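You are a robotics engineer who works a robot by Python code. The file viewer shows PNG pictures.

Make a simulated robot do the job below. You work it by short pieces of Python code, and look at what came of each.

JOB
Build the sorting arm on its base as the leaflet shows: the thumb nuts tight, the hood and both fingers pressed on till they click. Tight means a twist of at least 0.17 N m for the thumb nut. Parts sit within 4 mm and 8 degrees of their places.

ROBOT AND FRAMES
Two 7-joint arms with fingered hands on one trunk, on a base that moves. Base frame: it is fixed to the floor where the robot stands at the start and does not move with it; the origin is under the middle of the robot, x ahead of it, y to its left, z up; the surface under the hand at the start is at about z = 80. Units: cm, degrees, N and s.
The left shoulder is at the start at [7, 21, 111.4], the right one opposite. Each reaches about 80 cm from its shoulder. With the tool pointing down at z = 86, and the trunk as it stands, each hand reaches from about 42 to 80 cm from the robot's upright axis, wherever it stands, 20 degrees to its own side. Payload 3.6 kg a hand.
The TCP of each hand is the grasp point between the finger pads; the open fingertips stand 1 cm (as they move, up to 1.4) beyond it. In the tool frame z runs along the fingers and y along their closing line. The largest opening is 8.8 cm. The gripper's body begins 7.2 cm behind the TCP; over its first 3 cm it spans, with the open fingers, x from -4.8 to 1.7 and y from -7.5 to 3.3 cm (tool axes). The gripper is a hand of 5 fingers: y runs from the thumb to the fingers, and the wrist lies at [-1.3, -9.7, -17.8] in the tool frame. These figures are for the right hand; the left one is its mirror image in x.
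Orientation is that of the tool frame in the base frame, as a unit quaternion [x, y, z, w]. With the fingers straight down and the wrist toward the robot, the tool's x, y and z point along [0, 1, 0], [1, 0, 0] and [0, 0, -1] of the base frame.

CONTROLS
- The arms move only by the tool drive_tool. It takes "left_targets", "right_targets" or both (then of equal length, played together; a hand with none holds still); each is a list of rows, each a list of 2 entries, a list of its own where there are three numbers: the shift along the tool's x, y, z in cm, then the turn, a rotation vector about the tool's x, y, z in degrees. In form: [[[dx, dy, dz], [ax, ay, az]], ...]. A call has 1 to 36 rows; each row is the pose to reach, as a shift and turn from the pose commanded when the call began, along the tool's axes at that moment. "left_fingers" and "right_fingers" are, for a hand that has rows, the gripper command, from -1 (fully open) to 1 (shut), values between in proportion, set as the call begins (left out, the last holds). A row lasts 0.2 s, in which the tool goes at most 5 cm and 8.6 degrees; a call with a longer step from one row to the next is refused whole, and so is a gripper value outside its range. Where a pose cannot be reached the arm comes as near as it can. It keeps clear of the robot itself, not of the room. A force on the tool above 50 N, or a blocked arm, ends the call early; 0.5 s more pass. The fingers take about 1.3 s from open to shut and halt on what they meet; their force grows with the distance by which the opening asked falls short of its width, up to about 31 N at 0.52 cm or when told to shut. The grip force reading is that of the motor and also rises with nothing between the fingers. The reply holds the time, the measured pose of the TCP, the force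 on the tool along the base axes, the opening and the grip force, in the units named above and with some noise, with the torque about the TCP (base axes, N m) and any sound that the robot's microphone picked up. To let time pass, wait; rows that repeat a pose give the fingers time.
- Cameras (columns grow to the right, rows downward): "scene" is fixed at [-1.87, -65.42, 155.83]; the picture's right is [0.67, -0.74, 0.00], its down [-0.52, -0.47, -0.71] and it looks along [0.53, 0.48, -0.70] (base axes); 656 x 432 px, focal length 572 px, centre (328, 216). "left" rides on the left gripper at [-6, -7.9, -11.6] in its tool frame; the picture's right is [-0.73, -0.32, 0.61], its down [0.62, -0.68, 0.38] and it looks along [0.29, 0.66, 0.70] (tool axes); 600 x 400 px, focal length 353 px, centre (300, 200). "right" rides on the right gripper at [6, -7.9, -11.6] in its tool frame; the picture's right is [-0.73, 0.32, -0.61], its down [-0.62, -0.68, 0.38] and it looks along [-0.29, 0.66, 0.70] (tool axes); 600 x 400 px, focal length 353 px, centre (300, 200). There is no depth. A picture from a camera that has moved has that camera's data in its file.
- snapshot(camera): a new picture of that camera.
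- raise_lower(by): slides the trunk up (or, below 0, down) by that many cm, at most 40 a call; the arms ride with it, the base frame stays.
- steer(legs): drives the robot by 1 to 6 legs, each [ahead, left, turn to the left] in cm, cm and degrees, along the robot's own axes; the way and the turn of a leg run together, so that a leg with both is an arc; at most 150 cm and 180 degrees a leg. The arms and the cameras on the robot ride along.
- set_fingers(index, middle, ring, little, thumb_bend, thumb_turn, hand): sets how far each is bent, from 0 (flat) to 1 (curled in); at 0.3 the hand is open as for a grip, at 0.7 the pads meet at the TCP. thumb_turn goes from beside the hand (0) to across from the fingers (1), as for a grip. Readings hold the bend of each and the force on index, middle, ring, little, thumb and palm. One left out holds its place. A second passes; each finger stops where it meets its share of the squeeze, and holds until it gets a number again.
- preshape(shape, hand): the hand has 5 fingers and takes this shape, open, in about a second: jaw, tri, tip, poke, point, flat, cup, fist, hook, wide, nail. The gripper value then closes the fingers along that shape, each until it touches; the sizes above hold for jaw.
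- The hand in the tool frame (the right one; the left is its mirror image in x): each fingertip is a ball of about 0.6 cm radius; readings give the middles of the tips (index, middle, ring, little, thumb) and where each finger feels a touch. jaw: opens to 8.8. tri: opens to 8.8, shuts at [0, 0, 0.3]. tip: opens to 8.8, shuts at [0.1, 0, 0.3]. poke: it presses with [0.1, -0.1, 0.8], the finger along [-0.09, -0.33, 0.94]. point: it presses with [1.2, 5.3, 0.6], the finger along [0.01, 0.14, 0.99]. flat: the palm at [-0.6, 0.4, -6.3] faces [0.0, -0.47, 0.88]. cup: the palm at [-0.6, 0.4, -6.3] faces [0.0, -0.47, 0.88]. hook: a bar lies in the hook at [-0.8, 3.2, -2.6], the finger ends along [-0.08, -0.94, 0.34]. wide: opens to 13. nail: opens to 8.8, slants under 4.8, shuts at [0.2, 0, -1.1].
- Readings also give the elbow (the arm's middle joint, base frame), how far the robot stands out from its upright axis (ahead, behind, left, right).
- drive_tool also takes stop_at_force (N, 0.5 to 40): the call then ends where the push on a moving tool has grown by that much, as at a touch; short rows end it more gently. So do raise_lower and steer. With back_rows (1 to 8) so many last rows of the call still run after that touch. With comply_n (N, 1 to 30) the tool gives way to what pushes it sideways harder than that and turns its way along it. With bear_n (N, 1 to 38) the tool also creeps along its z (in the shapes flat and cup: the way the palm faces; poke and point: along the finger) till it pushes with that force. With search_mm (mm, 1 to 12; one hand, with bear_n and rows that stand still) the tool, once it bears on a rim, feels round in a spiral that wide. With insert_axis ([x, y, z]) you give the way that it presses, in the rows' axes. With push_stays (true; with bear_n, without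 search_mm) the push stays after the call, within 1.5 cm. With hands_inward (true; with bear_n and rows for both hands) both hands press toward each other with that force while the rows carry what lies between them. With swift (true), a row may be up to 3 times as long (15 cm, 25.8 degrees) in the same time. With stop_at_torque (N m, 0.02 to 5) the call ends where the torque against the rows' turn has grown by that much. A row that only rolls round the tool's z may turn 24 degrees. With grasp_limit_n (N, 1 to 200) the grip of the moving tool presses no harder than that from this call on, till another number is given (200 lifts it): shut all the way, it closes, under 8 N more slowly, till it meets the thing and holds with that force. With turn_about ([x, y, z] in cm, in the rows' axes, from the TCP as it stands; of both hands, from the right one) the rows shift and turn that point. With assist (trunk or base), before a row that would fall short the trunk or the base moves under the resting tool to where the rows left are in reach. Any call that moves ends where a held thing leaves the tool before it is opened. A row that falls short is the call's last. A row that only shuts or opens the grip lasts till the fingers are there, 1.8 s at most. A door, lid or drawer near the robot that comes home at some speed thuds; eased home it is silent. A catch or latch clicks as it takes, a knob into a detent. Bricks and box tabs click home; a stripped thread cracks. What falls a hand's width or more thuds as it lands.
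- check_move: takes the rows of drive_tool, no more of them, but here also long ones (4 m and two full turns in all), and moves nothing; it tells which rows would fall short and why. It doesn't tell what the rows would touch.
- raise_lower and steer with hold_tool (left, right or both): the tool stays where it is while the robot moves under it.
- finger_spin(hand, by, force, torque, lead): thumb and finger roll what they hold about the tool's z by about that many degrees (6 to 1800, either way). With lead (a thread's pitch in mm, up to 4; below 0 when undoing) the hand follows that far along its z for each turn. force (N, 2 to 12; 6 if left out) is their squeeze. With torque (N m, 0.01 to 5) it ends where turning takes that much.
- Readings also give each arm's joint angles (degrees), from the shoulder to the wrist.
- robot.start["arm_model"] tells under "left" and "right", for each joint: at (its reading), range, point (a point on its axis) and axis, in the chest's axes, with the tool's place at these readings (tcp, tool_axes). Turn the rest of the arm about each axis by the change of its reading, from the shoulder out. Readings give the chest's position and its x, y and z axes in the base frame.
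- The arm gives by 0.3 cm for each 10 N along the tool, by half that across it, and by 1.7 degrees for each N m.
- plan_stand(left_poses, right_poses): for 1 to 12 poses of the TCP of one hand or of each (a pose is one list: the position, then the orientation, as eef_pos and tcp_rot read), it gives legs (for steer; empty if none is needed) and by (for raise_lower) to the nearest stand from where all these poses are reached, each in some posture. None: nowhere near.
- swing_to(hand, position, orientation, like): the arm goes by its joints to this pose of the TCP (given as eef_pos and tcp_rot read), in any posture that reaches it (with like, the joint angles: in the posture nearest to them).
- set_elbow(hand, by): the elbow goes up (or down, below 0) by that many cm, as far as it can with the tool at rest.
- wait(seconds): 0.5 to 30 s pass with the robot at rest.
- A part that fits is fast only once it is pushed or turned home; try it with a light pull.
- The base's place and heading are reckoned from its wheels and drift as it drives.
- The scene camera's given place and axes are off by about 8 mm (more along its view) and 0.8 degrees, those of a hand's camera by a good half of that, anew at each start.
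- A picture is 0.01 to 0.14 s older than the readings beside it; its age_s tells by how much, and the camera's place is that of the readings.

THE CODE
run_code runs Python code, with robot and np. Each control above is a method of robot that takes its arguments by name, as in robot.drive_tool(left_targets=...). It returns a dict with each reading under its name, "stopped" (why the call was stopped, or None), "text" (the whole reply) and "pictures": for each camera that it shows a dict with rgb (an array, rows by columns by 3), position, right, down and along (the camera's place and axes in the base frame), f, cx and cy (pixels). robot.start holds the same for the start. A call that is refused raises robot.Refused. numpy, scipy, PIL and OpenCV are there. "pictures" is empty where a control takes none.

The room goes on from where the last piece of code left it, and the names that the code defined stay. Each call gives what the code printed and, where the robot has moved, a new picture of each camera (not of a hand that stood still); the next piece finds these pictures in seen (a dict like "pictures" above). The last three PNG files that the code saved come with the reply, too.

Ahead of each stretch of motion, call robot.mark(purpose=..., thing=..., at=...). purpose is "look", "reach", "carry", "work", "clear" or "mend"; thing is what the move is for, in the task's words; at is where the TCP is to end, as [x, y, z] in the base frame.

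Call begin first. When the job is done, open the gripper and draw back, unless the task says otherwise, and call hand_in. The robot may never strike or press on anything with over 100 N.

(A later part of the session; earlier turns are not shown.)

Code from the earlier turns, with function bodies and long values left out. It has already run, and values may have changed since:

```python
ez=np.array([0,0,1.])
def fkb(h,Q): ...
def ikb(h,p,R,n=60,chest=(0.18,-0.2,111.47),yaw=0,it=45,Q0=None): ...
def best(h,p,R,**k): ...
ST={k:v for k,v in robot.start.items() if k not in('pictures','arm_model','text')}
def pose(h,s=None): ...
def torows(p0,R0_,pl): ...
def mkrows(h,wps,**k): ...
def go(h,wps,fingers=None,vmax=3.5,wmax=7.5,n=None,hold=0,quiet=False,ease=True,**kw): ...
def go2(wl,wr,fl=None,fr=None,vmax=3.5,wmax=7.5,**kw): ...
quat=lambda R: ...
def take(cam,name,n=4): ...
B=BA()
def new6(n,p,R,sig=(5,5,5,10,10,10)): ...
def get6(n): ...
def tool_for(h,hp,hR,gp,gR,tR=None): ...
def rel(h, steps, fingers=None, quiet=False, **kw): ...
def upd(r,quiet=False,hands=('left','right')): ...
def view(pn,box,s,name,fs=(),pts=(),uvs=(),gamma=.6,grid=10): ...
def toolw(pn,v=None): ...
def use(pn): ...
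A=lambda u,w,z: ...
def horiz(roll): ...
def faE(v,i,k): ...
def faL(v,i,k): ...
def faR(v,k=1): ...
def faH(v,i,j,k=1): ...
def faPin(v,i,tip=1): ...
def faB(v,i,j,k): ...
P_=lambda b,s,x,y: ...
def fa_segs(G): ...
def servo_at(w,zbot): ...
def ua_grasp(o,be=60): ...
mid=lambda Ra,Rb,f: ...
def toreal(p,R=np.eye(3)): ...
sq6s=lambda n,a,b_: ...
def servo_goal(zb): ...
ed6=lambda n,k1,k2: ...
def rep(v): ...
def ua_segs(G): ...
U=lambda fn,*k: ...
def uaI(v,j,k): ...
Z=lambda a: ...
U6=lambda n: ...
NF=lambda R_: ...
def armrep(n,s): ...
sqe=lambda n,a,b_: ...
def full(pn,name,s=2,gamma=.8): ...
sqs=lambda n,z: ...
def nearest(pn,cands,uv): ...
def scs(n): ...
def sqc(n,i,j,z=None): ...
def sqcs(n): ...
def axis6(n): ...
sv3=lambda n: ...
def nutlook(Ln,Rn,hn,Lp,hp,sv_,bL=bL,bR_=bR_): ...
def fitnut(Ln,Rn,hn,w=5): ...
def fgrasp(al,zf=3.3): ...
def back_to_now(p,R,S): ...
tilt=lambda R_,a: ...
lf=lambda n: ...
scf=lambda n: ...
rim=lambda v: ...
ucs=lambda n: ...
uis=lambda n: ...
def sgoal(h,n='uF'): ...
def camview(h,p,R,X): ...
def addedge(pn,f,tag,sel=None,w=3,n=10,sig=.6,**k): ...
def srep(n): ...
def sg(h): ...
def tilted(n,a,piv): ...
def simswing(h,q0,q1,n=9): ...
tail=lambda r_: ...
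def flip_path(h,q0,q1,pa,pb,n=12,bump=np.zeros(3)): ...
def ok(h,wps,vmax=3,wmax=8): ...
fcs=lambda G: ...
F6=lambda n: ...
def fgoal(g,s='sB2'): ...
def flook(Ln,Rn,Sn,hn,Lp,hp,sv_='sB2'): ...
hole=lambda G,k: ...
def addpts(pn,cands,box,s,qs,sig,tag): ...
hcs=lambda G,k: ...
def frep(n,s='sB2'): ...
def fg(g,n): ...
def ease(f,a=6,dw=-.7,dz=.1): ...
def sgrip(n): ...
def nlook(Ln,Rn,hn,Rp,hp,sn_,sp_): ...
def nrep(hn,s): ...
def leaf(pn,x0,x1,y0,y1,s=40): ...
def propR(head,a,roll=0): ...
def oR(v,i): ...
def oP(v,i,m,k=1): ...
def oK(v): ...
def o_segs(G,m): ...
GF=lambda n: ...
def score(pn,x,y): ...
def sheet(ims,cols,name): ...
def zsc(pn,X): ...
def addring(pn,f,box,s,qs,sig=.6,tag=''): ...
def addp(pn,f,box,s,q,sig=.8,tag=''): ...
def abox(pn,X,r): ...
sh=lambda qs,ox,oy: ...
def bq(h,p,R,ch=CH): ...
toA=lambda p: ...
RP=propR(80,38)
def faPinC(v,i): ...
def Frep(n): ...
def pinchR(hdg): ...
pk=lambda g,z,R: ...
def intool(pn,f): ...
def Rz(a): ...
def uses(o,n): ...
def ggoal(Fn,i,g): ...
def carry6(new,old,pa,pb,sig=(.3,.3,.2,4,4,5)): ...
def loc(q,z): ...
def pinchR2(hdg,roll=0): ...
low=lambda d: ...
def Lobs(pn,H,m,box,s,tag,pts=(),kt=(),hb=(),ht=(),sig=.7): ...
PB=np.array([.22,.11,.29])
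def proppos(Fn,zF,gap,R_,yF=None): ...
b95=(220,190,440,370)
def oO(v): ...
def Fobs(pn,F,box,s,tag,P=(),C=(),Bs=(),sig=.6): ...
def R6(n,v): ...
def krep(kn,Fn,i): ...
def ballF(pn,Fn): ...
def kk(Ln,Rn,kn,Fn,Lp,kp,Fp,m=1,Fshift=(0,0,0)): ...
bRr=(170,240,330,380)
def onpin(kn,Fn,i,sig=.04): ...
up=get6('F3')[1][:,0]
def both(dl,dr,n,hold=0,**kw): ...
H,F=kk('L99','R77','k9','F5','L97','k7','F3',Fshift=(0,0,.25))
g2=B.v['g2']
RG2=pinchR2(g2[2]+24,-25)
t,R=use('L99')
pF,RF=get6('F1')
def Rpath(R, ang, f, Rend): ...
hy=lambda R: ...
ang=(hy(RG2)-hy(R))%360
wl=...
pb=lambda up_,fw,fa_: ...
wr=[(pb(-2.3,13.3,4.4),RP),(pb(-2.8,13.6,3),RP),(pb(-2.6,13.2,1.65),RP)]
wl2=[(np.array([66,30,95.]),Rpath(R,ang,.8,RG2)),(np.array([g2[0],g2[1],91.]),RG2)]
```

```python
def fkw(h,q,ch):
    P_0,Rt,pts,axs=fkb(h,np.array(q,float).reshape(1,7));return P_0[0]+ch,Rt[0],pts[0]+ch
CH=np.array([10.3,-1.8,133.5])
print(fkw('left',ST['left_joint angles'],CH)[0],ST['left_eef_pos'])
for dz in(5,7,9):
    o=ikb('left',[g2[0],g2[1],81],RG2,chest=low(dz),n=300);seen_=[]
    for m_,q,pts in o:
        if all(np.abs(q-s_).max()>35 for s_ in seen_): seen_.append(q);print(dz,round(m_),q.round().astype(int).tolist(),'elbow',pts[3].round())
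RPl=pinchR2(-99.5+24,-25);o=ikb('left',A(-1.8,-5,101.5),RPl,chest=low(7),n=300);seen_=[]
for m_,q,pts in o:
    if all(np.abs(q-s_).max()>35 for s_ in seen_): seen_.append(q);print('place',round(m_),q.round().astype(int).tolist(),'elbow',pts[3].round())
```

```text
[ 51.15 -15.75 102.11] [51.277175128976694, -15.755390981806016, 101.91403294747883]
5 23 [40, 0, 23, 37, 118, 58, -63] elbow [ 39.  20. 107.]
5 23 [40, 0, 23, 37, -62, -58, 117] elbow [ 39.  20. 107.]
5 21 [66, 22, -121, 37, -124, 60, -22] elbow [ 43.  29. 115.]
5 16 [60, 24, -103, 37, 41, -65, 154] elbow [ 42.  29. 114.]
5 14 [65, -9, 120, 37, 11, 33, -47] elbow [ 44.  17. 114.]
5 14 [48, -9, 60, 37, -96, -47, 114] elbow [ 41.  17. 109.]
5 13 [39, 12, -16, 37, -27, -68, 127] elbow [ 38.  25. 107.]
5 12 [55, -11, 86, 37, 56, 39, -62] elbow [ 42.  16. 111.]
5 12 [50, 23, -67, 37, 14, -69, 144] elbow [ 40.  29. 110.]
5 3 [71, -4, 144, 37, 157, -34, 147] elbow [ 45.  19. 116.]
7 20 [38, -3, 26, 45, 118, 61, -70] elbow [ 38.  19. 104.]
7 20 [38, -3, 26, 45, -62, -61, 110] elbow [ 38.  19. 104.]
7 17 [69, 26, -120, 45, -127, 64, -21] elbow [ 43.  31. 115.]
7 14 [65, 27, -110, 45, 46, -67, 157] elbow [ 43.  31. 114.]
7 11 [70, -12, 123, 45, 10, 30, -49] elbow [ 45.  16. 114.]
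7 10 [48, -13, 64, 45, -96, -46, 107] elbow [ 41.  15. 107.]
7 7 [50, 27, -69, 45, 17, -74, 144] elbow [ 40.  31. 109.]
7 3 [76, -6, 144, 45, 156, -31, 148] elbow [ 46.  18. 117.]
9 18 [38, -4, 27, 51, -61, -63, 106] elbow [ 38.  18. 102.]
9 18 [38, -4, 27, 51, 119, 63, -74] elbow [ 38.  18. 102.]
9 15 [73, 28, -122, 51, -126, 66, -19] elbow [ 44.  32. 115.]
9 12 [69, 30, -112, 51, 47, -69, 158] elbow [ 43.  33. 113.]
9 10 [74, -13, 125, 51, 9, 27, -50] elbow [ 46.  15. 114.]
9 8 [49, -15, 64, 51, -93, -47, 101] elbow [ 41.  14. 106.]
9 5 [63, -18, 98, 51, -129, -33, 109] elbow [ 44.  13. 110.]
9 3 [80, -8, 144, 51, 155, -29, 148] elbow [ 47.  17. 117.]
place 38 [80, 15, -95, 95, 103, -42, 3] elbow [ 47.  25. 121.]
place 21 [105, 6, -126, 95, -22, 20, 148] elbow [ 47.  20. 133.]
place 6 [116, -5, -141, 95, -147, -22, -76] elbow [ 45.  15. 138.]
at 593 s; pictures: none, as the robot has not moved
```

```python
q0=np.array(ST['left_joint angles'],float)
def ik1(h,p,R,q,ch):
    o=ikb(h,p,R,chest=ch,Q0=q);return o[0][1] if o else None
t,R=use('L99')
qa=ik1('left',t+[0,2,5],R,q0,CH);print(qa.round())
qB=ik1('left',np.array([g2[0],g2[1],90.]),RG2,[66,22,-121,37,-124,60,-22],low(5));print(qB.round())
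W=[]
for f in np.linspace(0,1,9):
    p,R_,pts=fkw('left',qa+(qB-qa)*f,CH);W.append((p,R_));print(round(f,2),p.round(1),'z',R_[:,2].round(2),'y',round(hy(R_)),'cam',(p+R_@[-6,-7.9,-11.6]).round(0))
wl=[(t+2.5*ez,R)]+W
print(robot.check_move(left_targets=torows(t,R,wl+[(np.array([g2[0],g2[1],86.]),RG2)]))['text'][:500])
```

```text
[  99.    4. -119.   85.  -38.   42.  107.]
[  80.   34. -123.   62. -126.   72.  -19.]
0.0 [ 51.3 -13.8 106.9] z [ 0.03 -0.02 -1.  ] y -123 cam [ 50.  -4. 118.]
0.12 [ 56.6  -9.2 104.3] z [ 0.27 -0.03 -0.96] y -136 cam [ 55.   1. 116.]
0.25 [ 61.5  -4.  102. ] z [ 0.45 -0.06 -0.89] y -149 cam [ 60.   6. 114.]
0.38 [ 65.8   1.9 100. ] z [ 0.58 -0.09 -0.81] y -166 cam [ 65.  10. 113.]
0.5 [69.1  8.3 98.3] z [ 0.64 -0.12 -0.76] y 173 cam [ 69.  15. 112.]
0.62 [71.3 15.2 96.8] z [ 0.64 -0.13 -0.75] y 148 cam [ 71.  19. 112.]
0.75 [72.6 22.6 95.7] z [ 0.6  -0.11 -0.79] y 128 cam [ 73.  23. 111.]
0.88 [72.7 30.2 95. ] z [ 0.52 -0.03 -0.85] y 113 cam [ 74.  26. 110.]
1.0 [71.8 38.  95. ] z [ 0.41  0.12 -0.91] y 103 cam [ 74.  30. 108.]
every row is in reach
left fingertips at the last pose, as now bent (base frame): [[71.7, 38.9, 85.4], [69.2, 36.6, 90.0], [67.8, 36.1, 89.8], [66.8, 35.8, 89.8], [72.3, 36.0, 85.4]]
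at 593 s; pictures: scene
```

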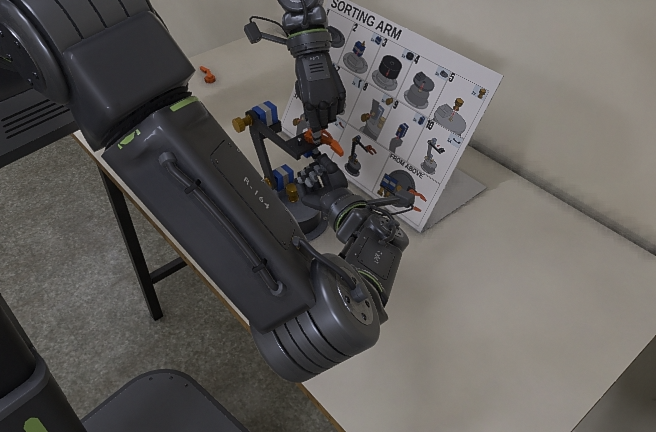

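```python
PW=[(51.3,-13.8,106.9),(55,-8.5,107.5),(58.5,-2.5,106.5),(62,4,104),(65,11,101),(68,18,98.5),(70.5,25,96),(71.8,32,93.5),(g2[0],g2[1],90)]
t,R=use('L99');tr,Rr=use('R77')
wl=[(t+2.5*ez,R)]+[(np.array(p,float),w_[1]) for p,w_ in zip(PW,W)];wl[-1]=(wl[-1][0],RG2)
a=ok('left',wl+[(np.array([g2[0],g2[1],86.]),RG2)],vmax=4);b=ok('right',wr);print(a,'|',b)
if 'every' in a and 'every' in b:
    robot.mark(purpose='clear',thing='first finger',at=(t+2.5*ez).round(1).tolist())
    rel('left',[[0,0,-.15],[0,0,-.25],[0,0,-.25]],fingers=.2)
    t,R=pose('left');t0,_=toolw('L99');ST['left_eef_pos']=(t0-.25*ez).tolist();ST['left_tcp_rot']=quat(toolw('L99')[1]);use('R77')
    robot.mark(purpose='reach',thing='second finger',at=[round(g2[0],1),round(g2[1],1),81.0])
    go2(wl,wr,vmax=3.5)
    take('left','L100');take('right','R78');take('scene','S32')
    view('L100',(200,150,440,350),5,'a.png',fs=o_segs(GF('g2'),-1));full('R78','b.png',gamma=.7)
```

```text
every row is in reach | every row is in reach
t 594.0 [] 
  left [51.03, -16.13, 101.65] F [0.1, 0.4, -0.4] T [0.03, -0.01, 0.04] w 3.15 ff [0.1, 0.1, 0.0, 0.1, 0.0, 0.0] q [93, -1, -121, 78, -40, 40, 105]
t 600.0 [] 
  left [71.72, 37.52, 89.74] F [-0.3, 0.3, -0.8] T [0.01, 0.01, 0.01] w 3.21 ff [0.1, 0.1, 0.0, 0.0, 0.1, 0.0] q [75, 27, -129, 51, -121, 64, -17]
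  right [48.0, -17.53, 96.82] F [0.8, 0.4, 0.4] T [-0.01, -0.01, 0.04] w 0.02 ff [0.0, 0.0, 0.0, 0.0, 0.0, 0.1] q [-1, 48, -40, 84, -20, 56, -133]
at 600 s; pictures: scene, right, left, a.png, b.png
```

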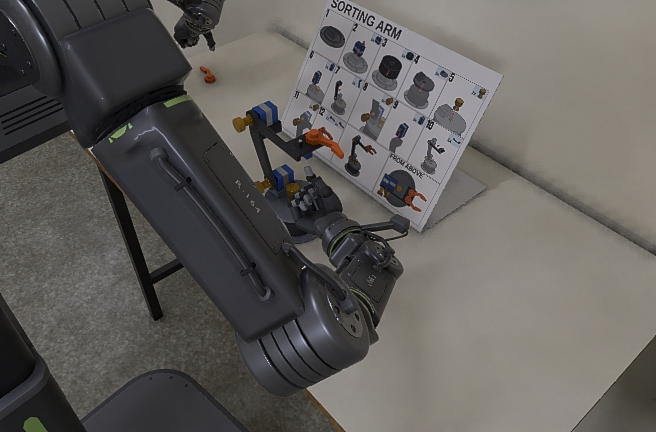

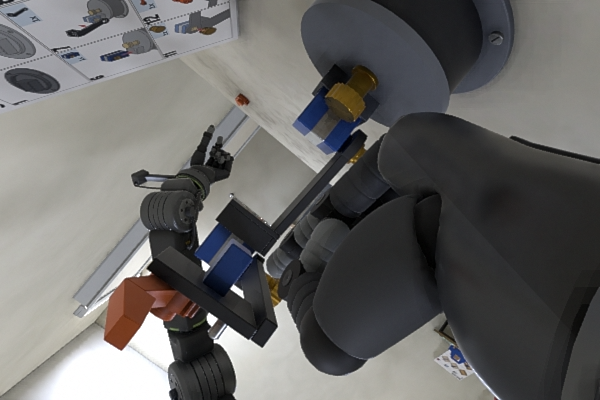

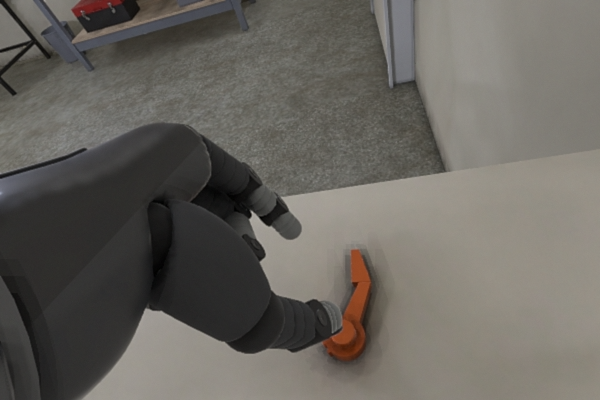

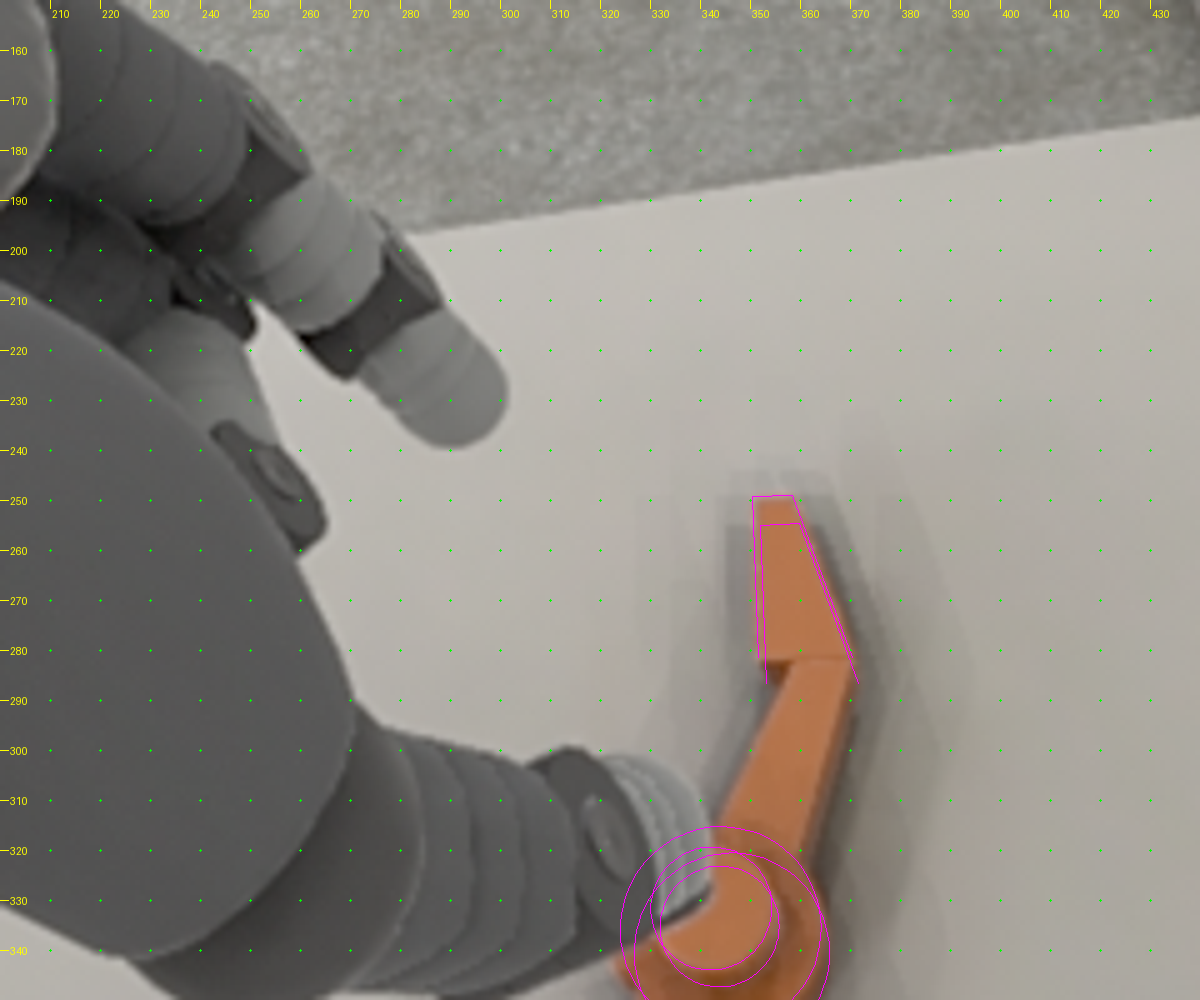

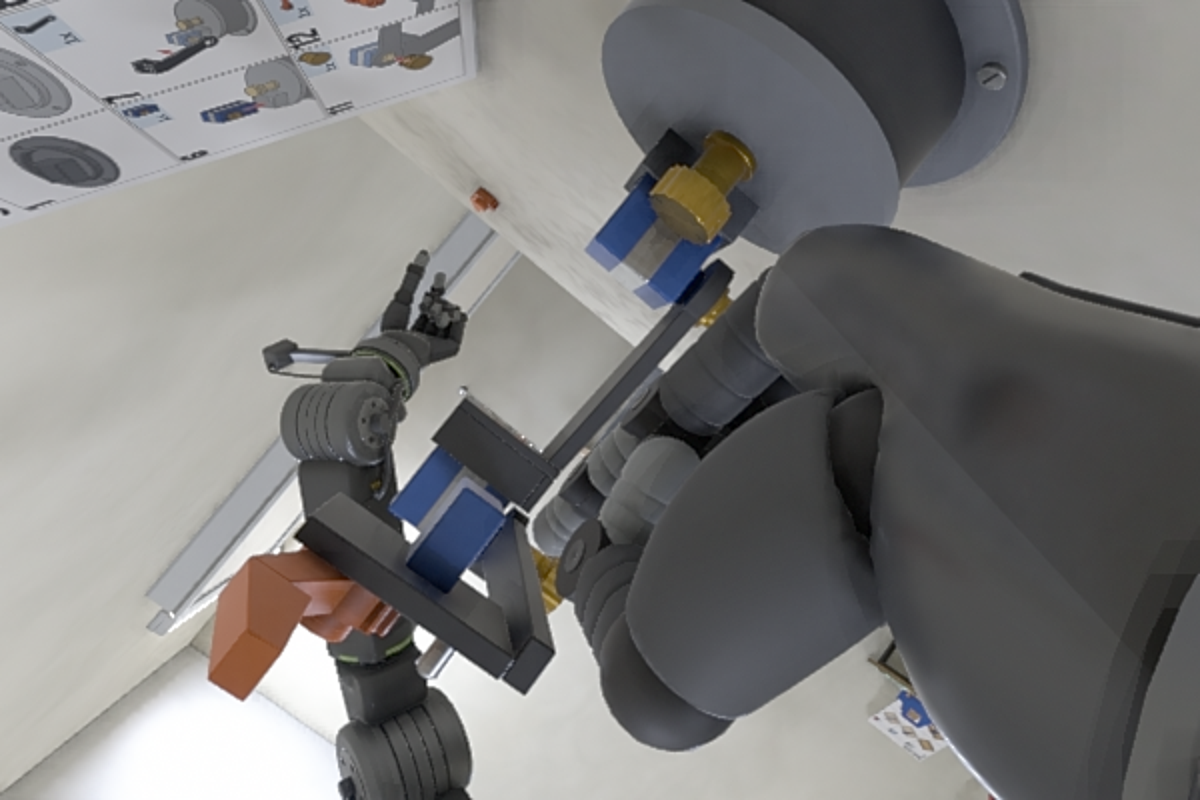

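```python
G2=GF('g2');b100=(200,150,440,350)
Lobs('L100',G2,-1,b100,5,'g2',[(2,1,(755,498)),(3,1,(793,497)),(1,1,(760,660)),(0,1,(855,655))],kt=[(745,858),(772,900),(758,950),(715,972),(668,950)])
B.solve(show=['g2'],thr=5.5);g2=B.v['g2'];RG2=pinchR2(g2[2]+24,-25)
t,R=use('L100');TM=np.array([0,-.05,.3])
print(robot.check_move(left_targets=mkrows('left',[(pk(g2,.55,RG2),RG2)],vmax=1,ease=False))['text'][:400])
print([bq('left',pk(g2,.55,RG2),RG2,low(k)) for k in(0,2,4,6)])
view('L100',(300,230,400,380),8,'a.png',fs=o_segs(G2,-1))
```

```text
g2 [71.8  38.03 77.88] +- [0.07 0.07 0.49]
rms 0.73 [('R0', 'ua', [3.3, -2.2]), ('L71', 'hF4', [5.1, -0.6])]
left hand would fall short: row 7, 8, 9 (row 7: the arm is stretched; short by 0.6 cm and 0.0 degrees; the last pose is in reach with the trunk moved by -15.0 cm; with assist the robot looks for a place from which the rows are in reach)
left fingertips at the last pose, as now bent (base frame): [[71.8, 39.9, 80.6], [70.0, 36.6, 84.2], [68.5, 36.0, 84.1], [67.5, 35.7, 84.3], [72.8, 35.2, 80.5]]
['-', '-', ' 23 [41, 0, 26, 32, -66, -56, 120]', ' 21 [39, -2, 25, 41, -62, -59, 113]']
at 600 s; pictures: scene, a.png
```

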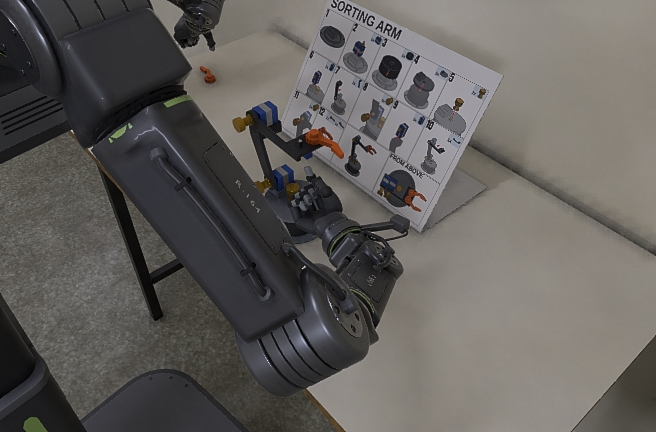

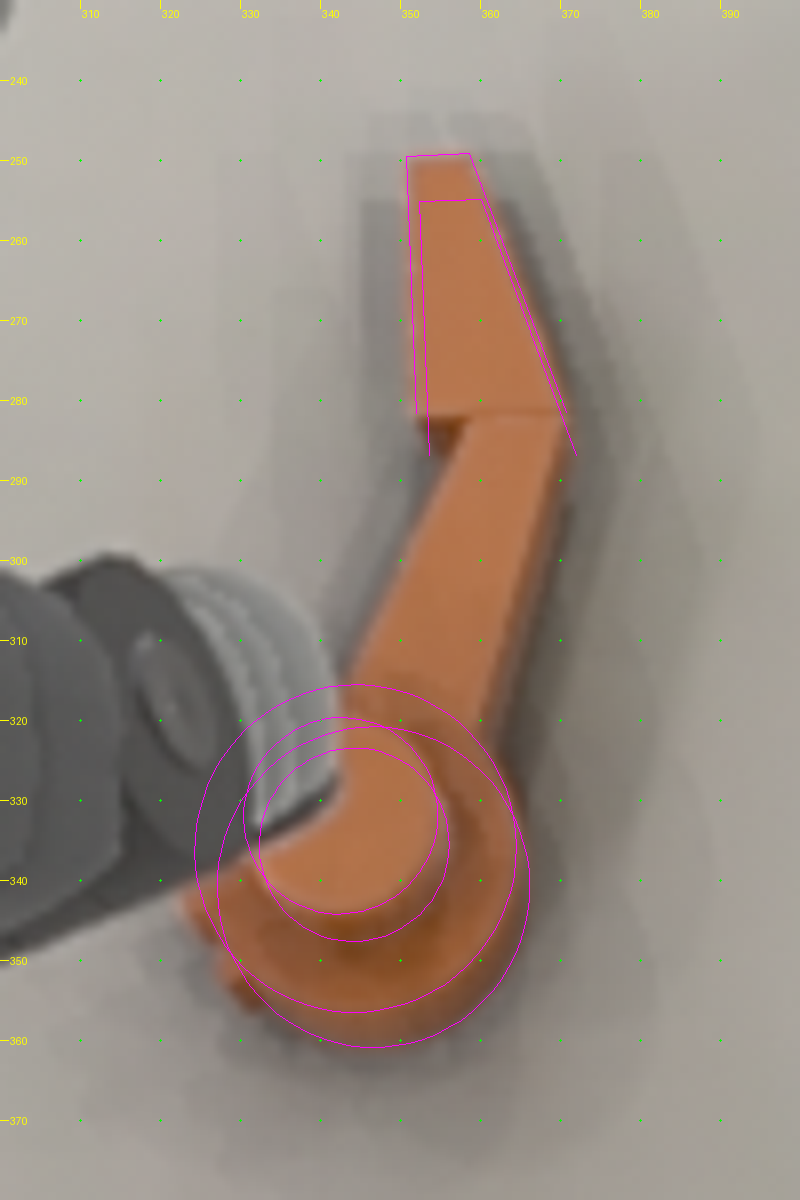

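```python
upd(robot.raise_lower(by=-5,hold_tool='right'));print(ST['chest position'])
take('left','L101');t,R=use('L101');print(t)
wl=[(pk(g2,2.2,RG2),RG2),(pk(g2,1.05,RG2),RG2)];a=ok('left',wl+[(pk(g2,.5,RG2),RG2)],vmax=1);print(a)
view('L101',(250,170,400,350),6,'b.png',fs=o_segs(G2,-1))
if 'every' in a:
    go('left',wl,vmax=.9,hold=1)
    take('left','L102');print(ST['left_fingertips'],toolw('L102')[0],pk(g2,1.05,RG2))
    b102=(240,150,400,340);view('L102',b102,6,'a.png',fs=o_segs(G2,-1))
```

```text
t 601.4 [] 
  left [71.88, 37.47, 84.77] F [0.2, 0.1, 0.2] T [-0.02, 0.01, 0.01] w 3.21 ff [0.0, 0.1, 0.0, 0.1, 0.0, 0.0] q [74, 27, -128, 51, -122, 64, -17]
  right [47.96, -17.58, 96.82] F [0.1, -0.1, 0.1] T [-0.01, 0.02, -0.02] w 0.02 ff [0.1, 0.0, 0.1, 0.0, 0.0, 0.1] q [-3, 54, -38, 96, -18, 50, -129]
[10.22, -1.65, 129.0]
[71.43 38.   84.82]
every row is in reach
t 602.8 [] 
  left [71.76, 37.59, 81.34] F [-0.5, 0.9, 0.8] T [-0.03, -0.02, -0.01] w 3.21 ff [0.0, 0.1, 0.0, 0.0, 0.1, 0.0] q [67, 23, -124, 39, -123, 60, -20]
[[-0.03, 2.39, 0.41], [0.72, -0.34, -4.0], [2.06, -0.58, -4.58], [3.04, -0.69, -5.22], [0.02, -2.44, 0.33]] [71.57 38.02 81.33] [71.66 38.05 81.37]
at 603 s; pictures: scene, left, b.png, a.png
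```

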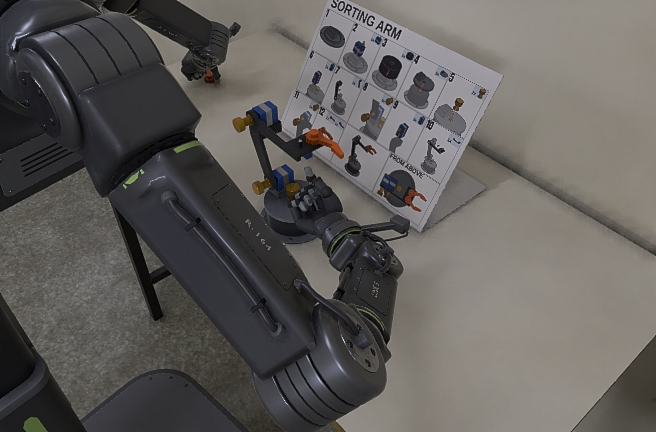

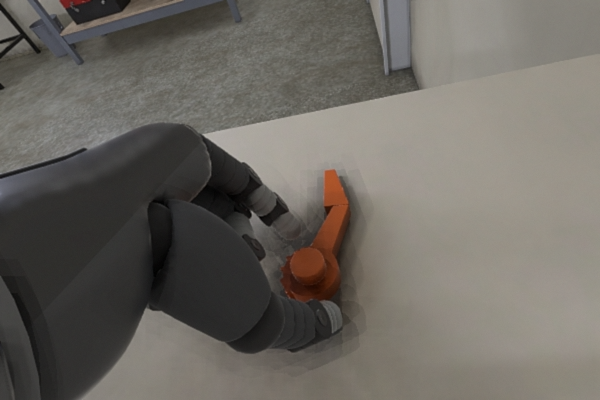

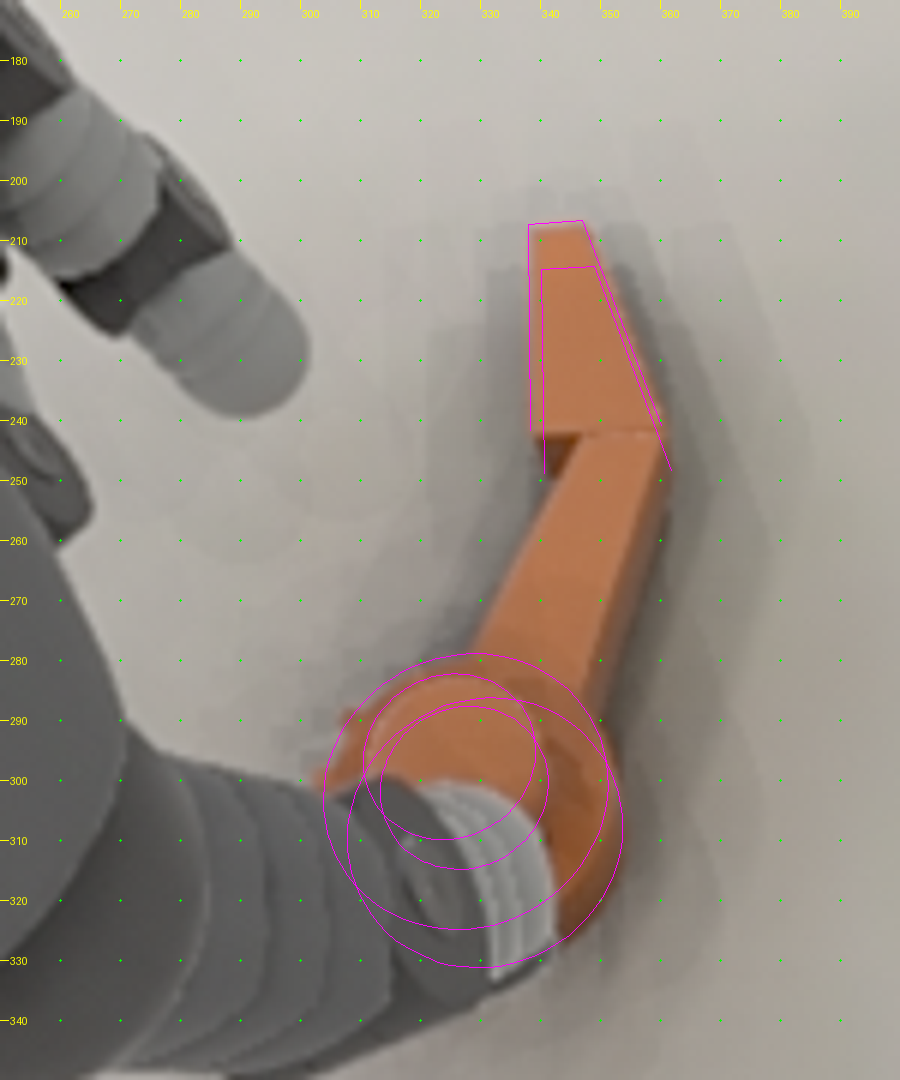

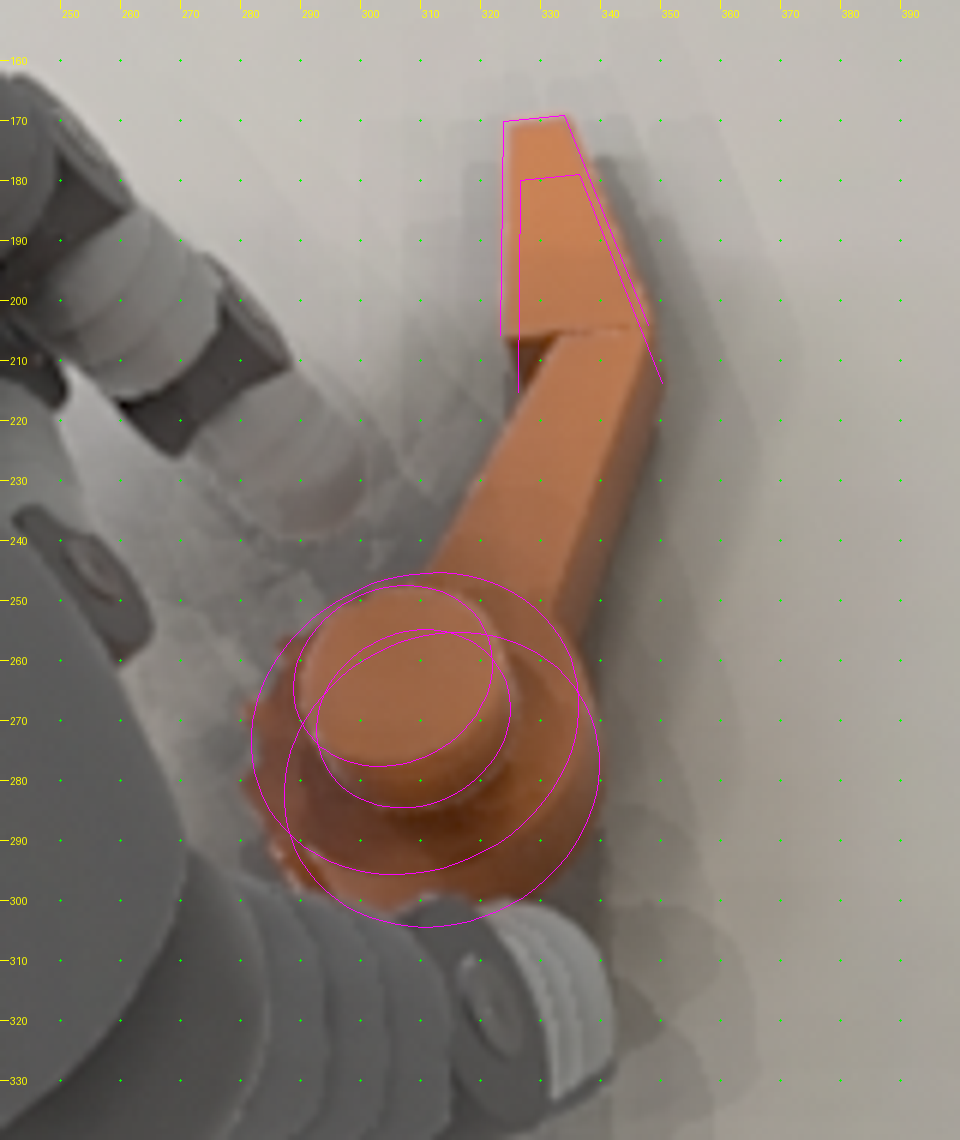

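```python
Lobs('L101',G2,-1,(250,170,400,350),6,'g2',[(2,1,(533,230)),(3,1,(587,225)),(1,1,(533,435)),(0,1,(662,428))],kt=[(368,745),(395,695),(455,674),(515,695),(540,750)],hb=[(622,820),(610,885),(570,935)])
Lobs('L102',G2,-1,b102,6,'g2',[(2,1,(510,124)),(3,1,(570,118)),(1,1,(503,338)),(0,1,(650,325))],kt=[(298,690),(320,625),(400,585),(470,605),(497,665),(470,730),(400,766),(330,750)],hb=[(600,730),(590,810),(545,885)])
B.solve(show=['g2'],thr=5.5);g2=B.v['g2'];TM=np.array([0,-.05,.35])
t,R=use('L102');tg=pk(g2,.57,RG2);d=tg-t;print(d,intool('L102',G2(oK)))
rel('left',[d*.4,d*.8]+[d]*6,fingers=1,grasp_limit_n=8)
print(ST['left_fingertips'],ST['left_touch'],ST['left_gripper_force'])
take('left','L103');t,R=toolw('L103');print(t,(t+R@TM)[2]-B.v['tz'][0])
new6('j1',np.array([g2[0],g2[1],B.v['tz'][0]]),Rz(g2[2]),sig=(.5,.5,.08,3,3,6));H=F6('j1')
view('L103',b102,6,'a.png',fs=o_segs(H,-1))
```

```text
g2 [71.81 38.04 77.69] +- [0.06 0.06 0.34]
rms 0.72 [('R0', 'ua', [3.4, -2.2]), ('L71', 'hF4', [5.1, -0.6])]
[ 0.09  0.03 -0.42] (array([-0.31, -0.02, -0.09]), array([0.02, 0.03, 0.05]))
t 604.5 [] 
  left [72.13, 37.52, 81.0] F [-0.42, -0.78, 3.7] T [-0.06, -0.03, -0.03] w 1.94 ff [6.8, 0.0, 0.0, 0.0, 10.0, 0.0] q [66, 22, -124, 36, -122, 59, -22]
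[[0.0, 1.54, 0.33], [0.7, -0.25, -4.68], [2.1, -0.57, -5.07], [3.01, -0.7, -5.68], [-0.03, -1.57, 0.19]] [[0.03, 1.14, 0.31], None, None, None, [0.09, -1.38, 0.56]] 8.3
[71.75 38.02 81.01] 0.6528280324780553
at 605 s; pictures: scene, left, a.png
```

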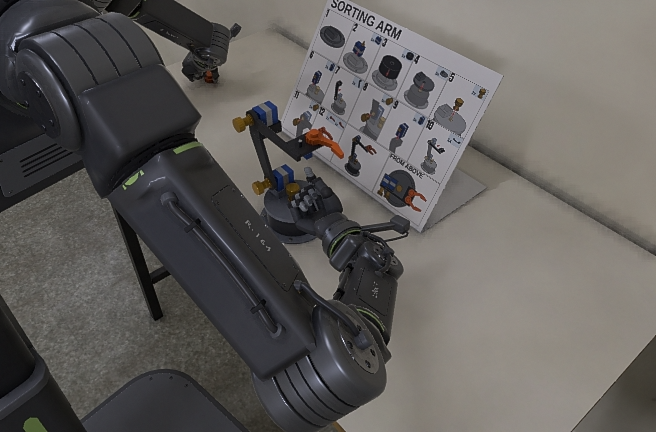

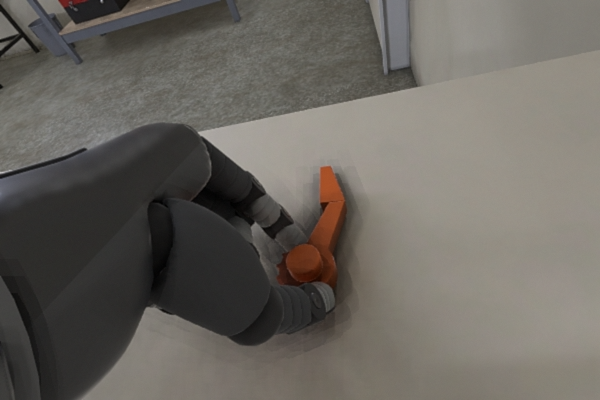

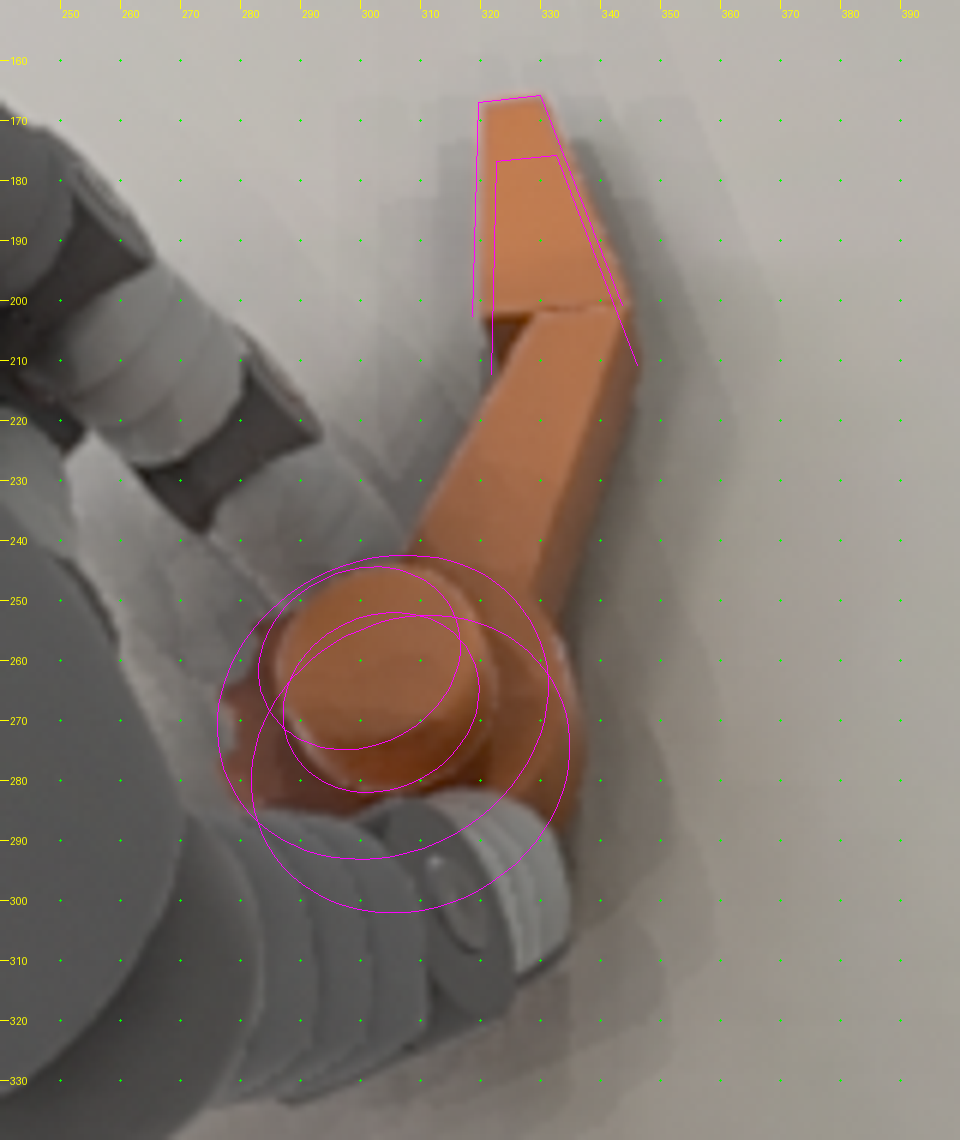

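```python
robot.mark(purpose='carry',thing='second finger',at=(ggoal('F1',0,1.0)[0]).round(1).tolist())
rel('left',[[0,0,.4],[0,0,1.2],[0,0,2.2],[0,0,3.5],[0,0,5]])
take('left','L104');take('right','R79');print(ST['left_fingertips'],ST['left_touch'])
H=carry6('j2','j1','L103','L104')
view('L104',b102,6,'a.png',fs=o_segs(H,-1))
p,R=get6('F1');new6('F6',p,R,sig=(.3,.3,.3,3,2,2));F=F6('F6');p,R=ggoal('F1',1,.05);new6('kA',p,R,sig=(.4,.4,.4,3,3,8));K=F6('kA')
b79=(90,220,300,370);view('R79',b79,6,'b.png',fs=fa_segs(F)+o_segs(K,1))
```

```text
t 606.0 [] 
  left [71.9, 37.59, 85.86] F [0.3, -0.2, -0.4] T [-0.04, 0.01, -0.01] w 1.89 ff [3.2, 0.0, 0.0, 0.0, 3.3, 0.0] q [75, 29, -125, 53, -124, 66, -18]
[[-0.01, 1.46, 0.35], [0.7, -0.25, -4.68], [2.16, -0.32, -5.24], [3.05, -0.48, -5.75], [-0.04, -1.64, 0.21]] [[0.06, 1.11, 0.29], None, None, None, [-0.02, -1.18, 0.35]]
at 606 s; pictures: scene, left, a.png, b.png
```

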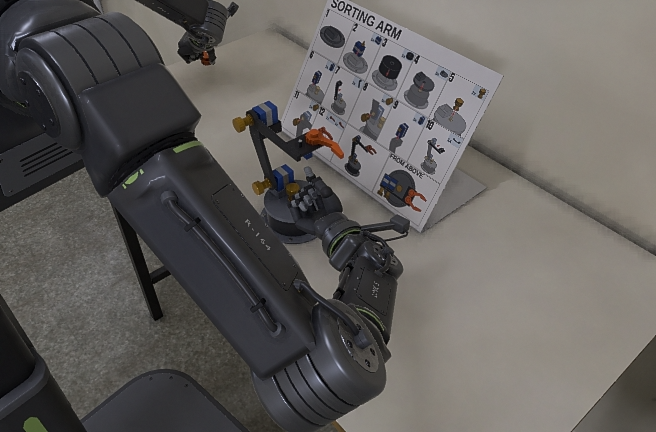

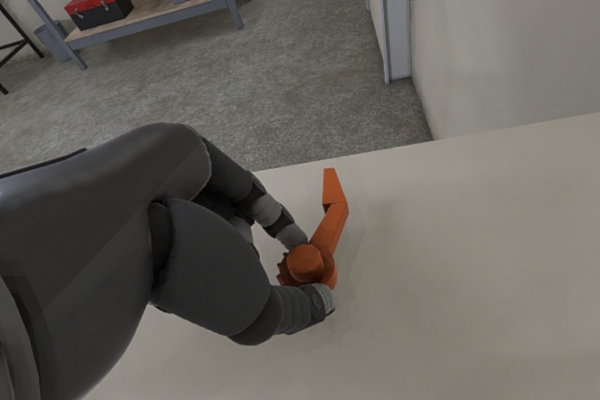

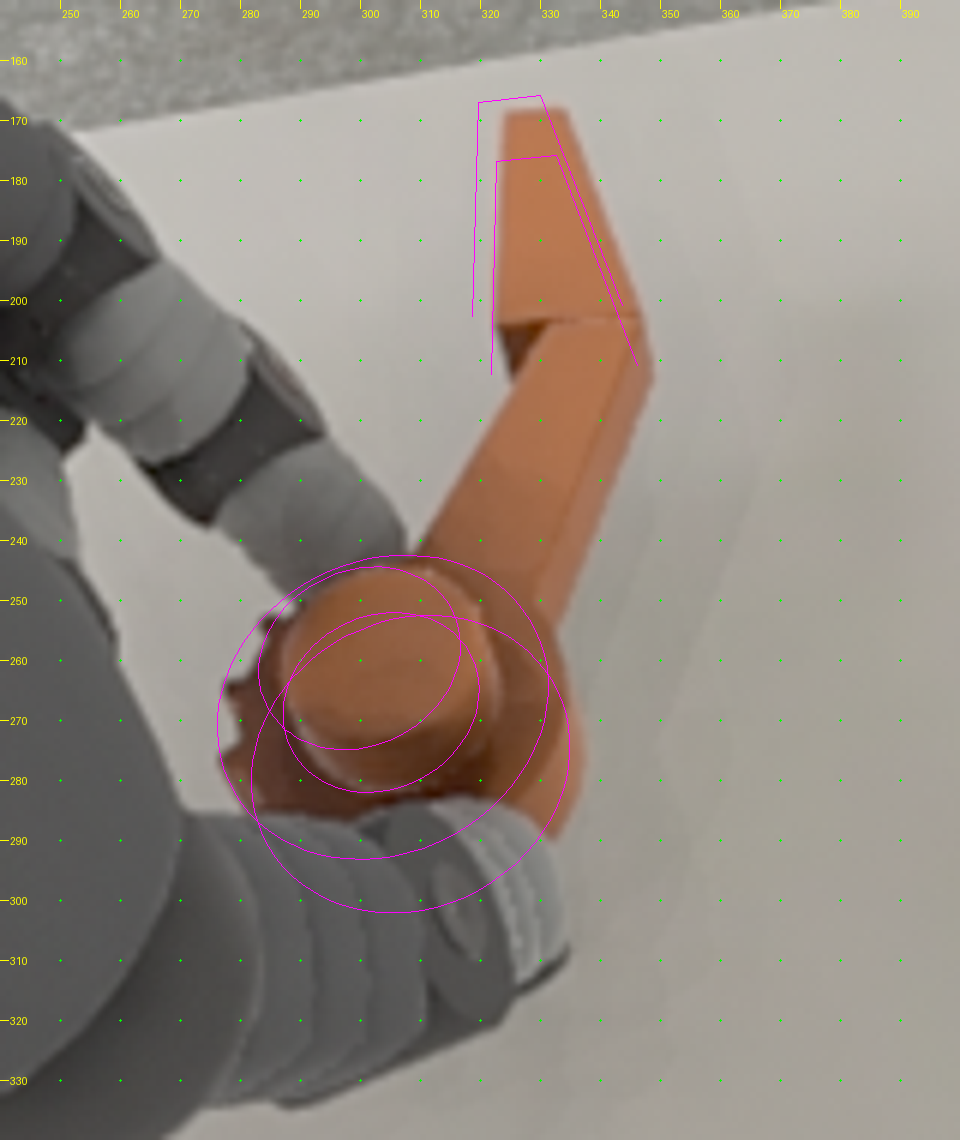

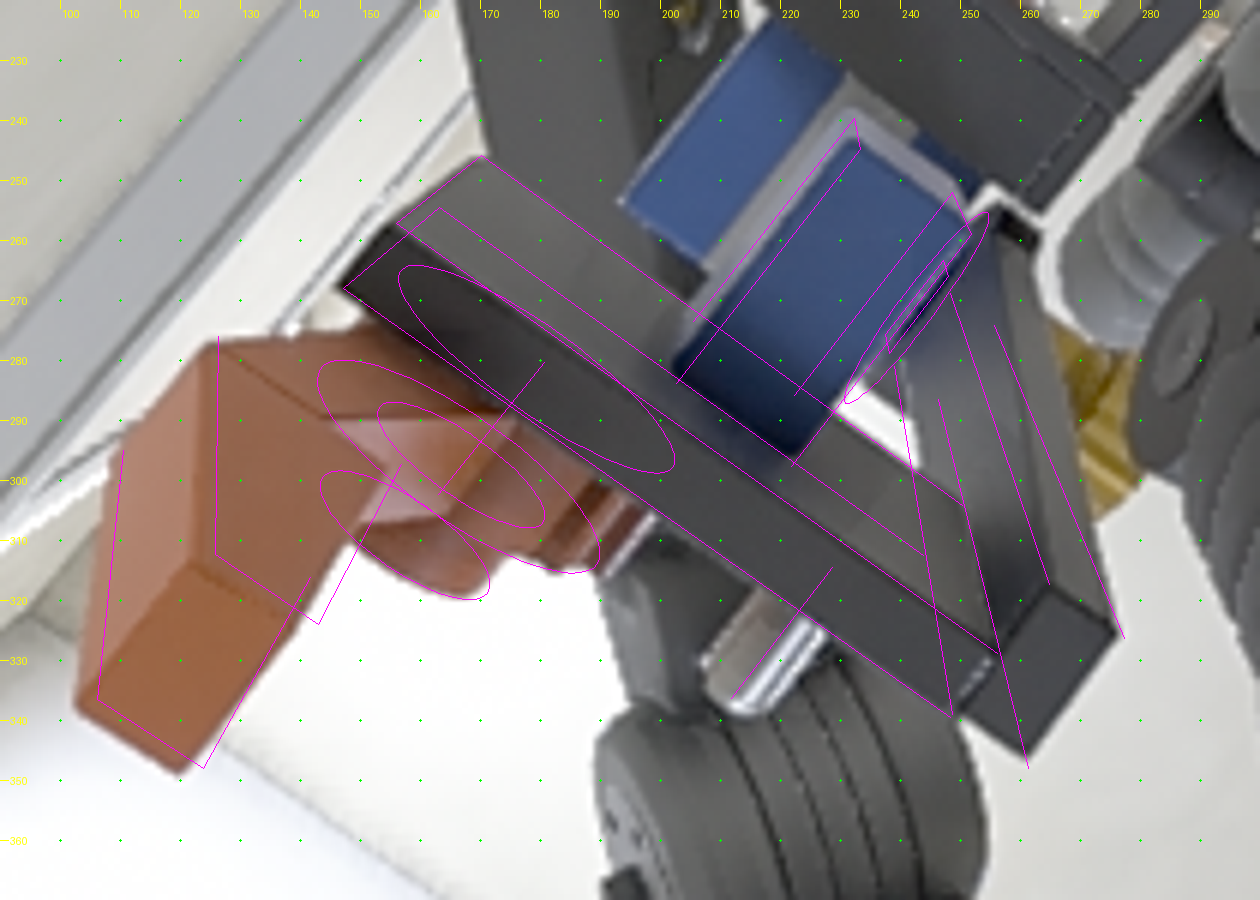

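```python
Lobs('L104',H,-1,b102,6,'j2',[(2,1,(504,110)),(3,1,(567,106)),(1,1,(495,323)),(0,1,(642,315)),(0,0,(655,378))],[(280,670),(305,600),(385,566),(455,590),(482,650),(455,712),(385,746),(315,730)],[(588,740),(580,790),(558,838)])
Fobs('R79',F,b79,6,'F6',[(0,0,2,(483,155)),(0,1,2,(390,226)),(1,1,2,(340,288))],[(0,(745,677))])
for f,q in[(F(faE,-1,0),(1120,635)),(F(faE,-1,1),(1050,583)),(F(faE,1,0),(1027,762))]: addp('R79',f,b79,6,q,.6,'F6')
Lobs('R79',K,1,b79,6,'kA',[(0,0,(208,342)),(0,1,(112,455)),(3,0,(190,562)),(3,1,(73,708)),(2,0,(297,622)),(2,1,(180,775)),(1,0,(385,468))],kt=[(470,598),(420,588),(490,565)],sig=1)
onpin('kA','F6',1);B.solve(show=['j2','F6','kA'],thr=5.5);krep('kA','F6',1);Frep('F6');ballF('R79','F6')
t,R=use('L104');hp,hR=get6('j2');print('in tool',R.T@(hp-t))
gp,gR=ggoal('F6',0,1.2+1.5);tg,Rg=tool_for('left',hp,hR,gp,gR);print(toA(tg),Rg.round(2),hy(Rg))
CH=np.array(ST['chest position']);q0=np.array(ST['left_joint angles'],float)
o=ikb('left',tg,Rg,chest=CH,n=300);seen_=[]
for m_,q,pts in o:
    if all(np.abs(q-s_).max()>25 for s_ in seen_): seen_.append(q);print('place',round(m_),q.round().astype(int).tolist(),'elbow',pts[3].round())
```

```text
j2 [71.82 38.08 84.98 -0.76  1.73 -0.62] +- [0.09 0.11 0.13 0.55 1.   0.41]
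F6 [ 48.87  -3.96 100.2   -0.29  -0.26   0.26] +- [0.12 0.09 0.12 0.46 0.29 0.47]
kA [ 51.36 -15.75 100.46  -0.81  -0.85   0.54] +- [0.08 0.09 0.07 0.31 0.81 0.43]
rms 0.72 [('R0', 'ua', [3.4, -2.2]), ('L71', 'hF4', [5.3, -0.6])]
hole - pin base (fwd,far,up), rot [ 0.   -0.    0.05  0.66 -0.4   0.31] [0.04 0.03 0.03 0.84 0.54 0.61]
F6 pin tips [[-1.79, -4.85, 101.59], [0.91, -4.95, 101.63]] up axis [-0.01 -0.04  1.  ] fwd [-0.04 -1.   -0.04]
prop ball in forearm frame (up,fwd,far) [-2.8  13.19  1.66] [0.02 0.08 0.03]
in tool [ 0.28 -0.08  0.96]
[ -1.64  -4.91 104.06] [[ 0.87  0.27 -0.41]
 [ 0.24 -0.96 -0.12]
 [-0.43  0.01 -0.9 ]] -74.12371969054792
place 37 [82, 14, -97, 94, 105, -42, 3] elbow [ 47.  24. 124.]
place 20 [107, 4, -127, 94, -18, 21, 147] elbow [ 47.  20. 136.]
place 6 [117, -6, -141, 94, -148, -23, -72] elbow [ 45.  15. 140.]
at 606 s; pictures: none, as the robot has not moved
```

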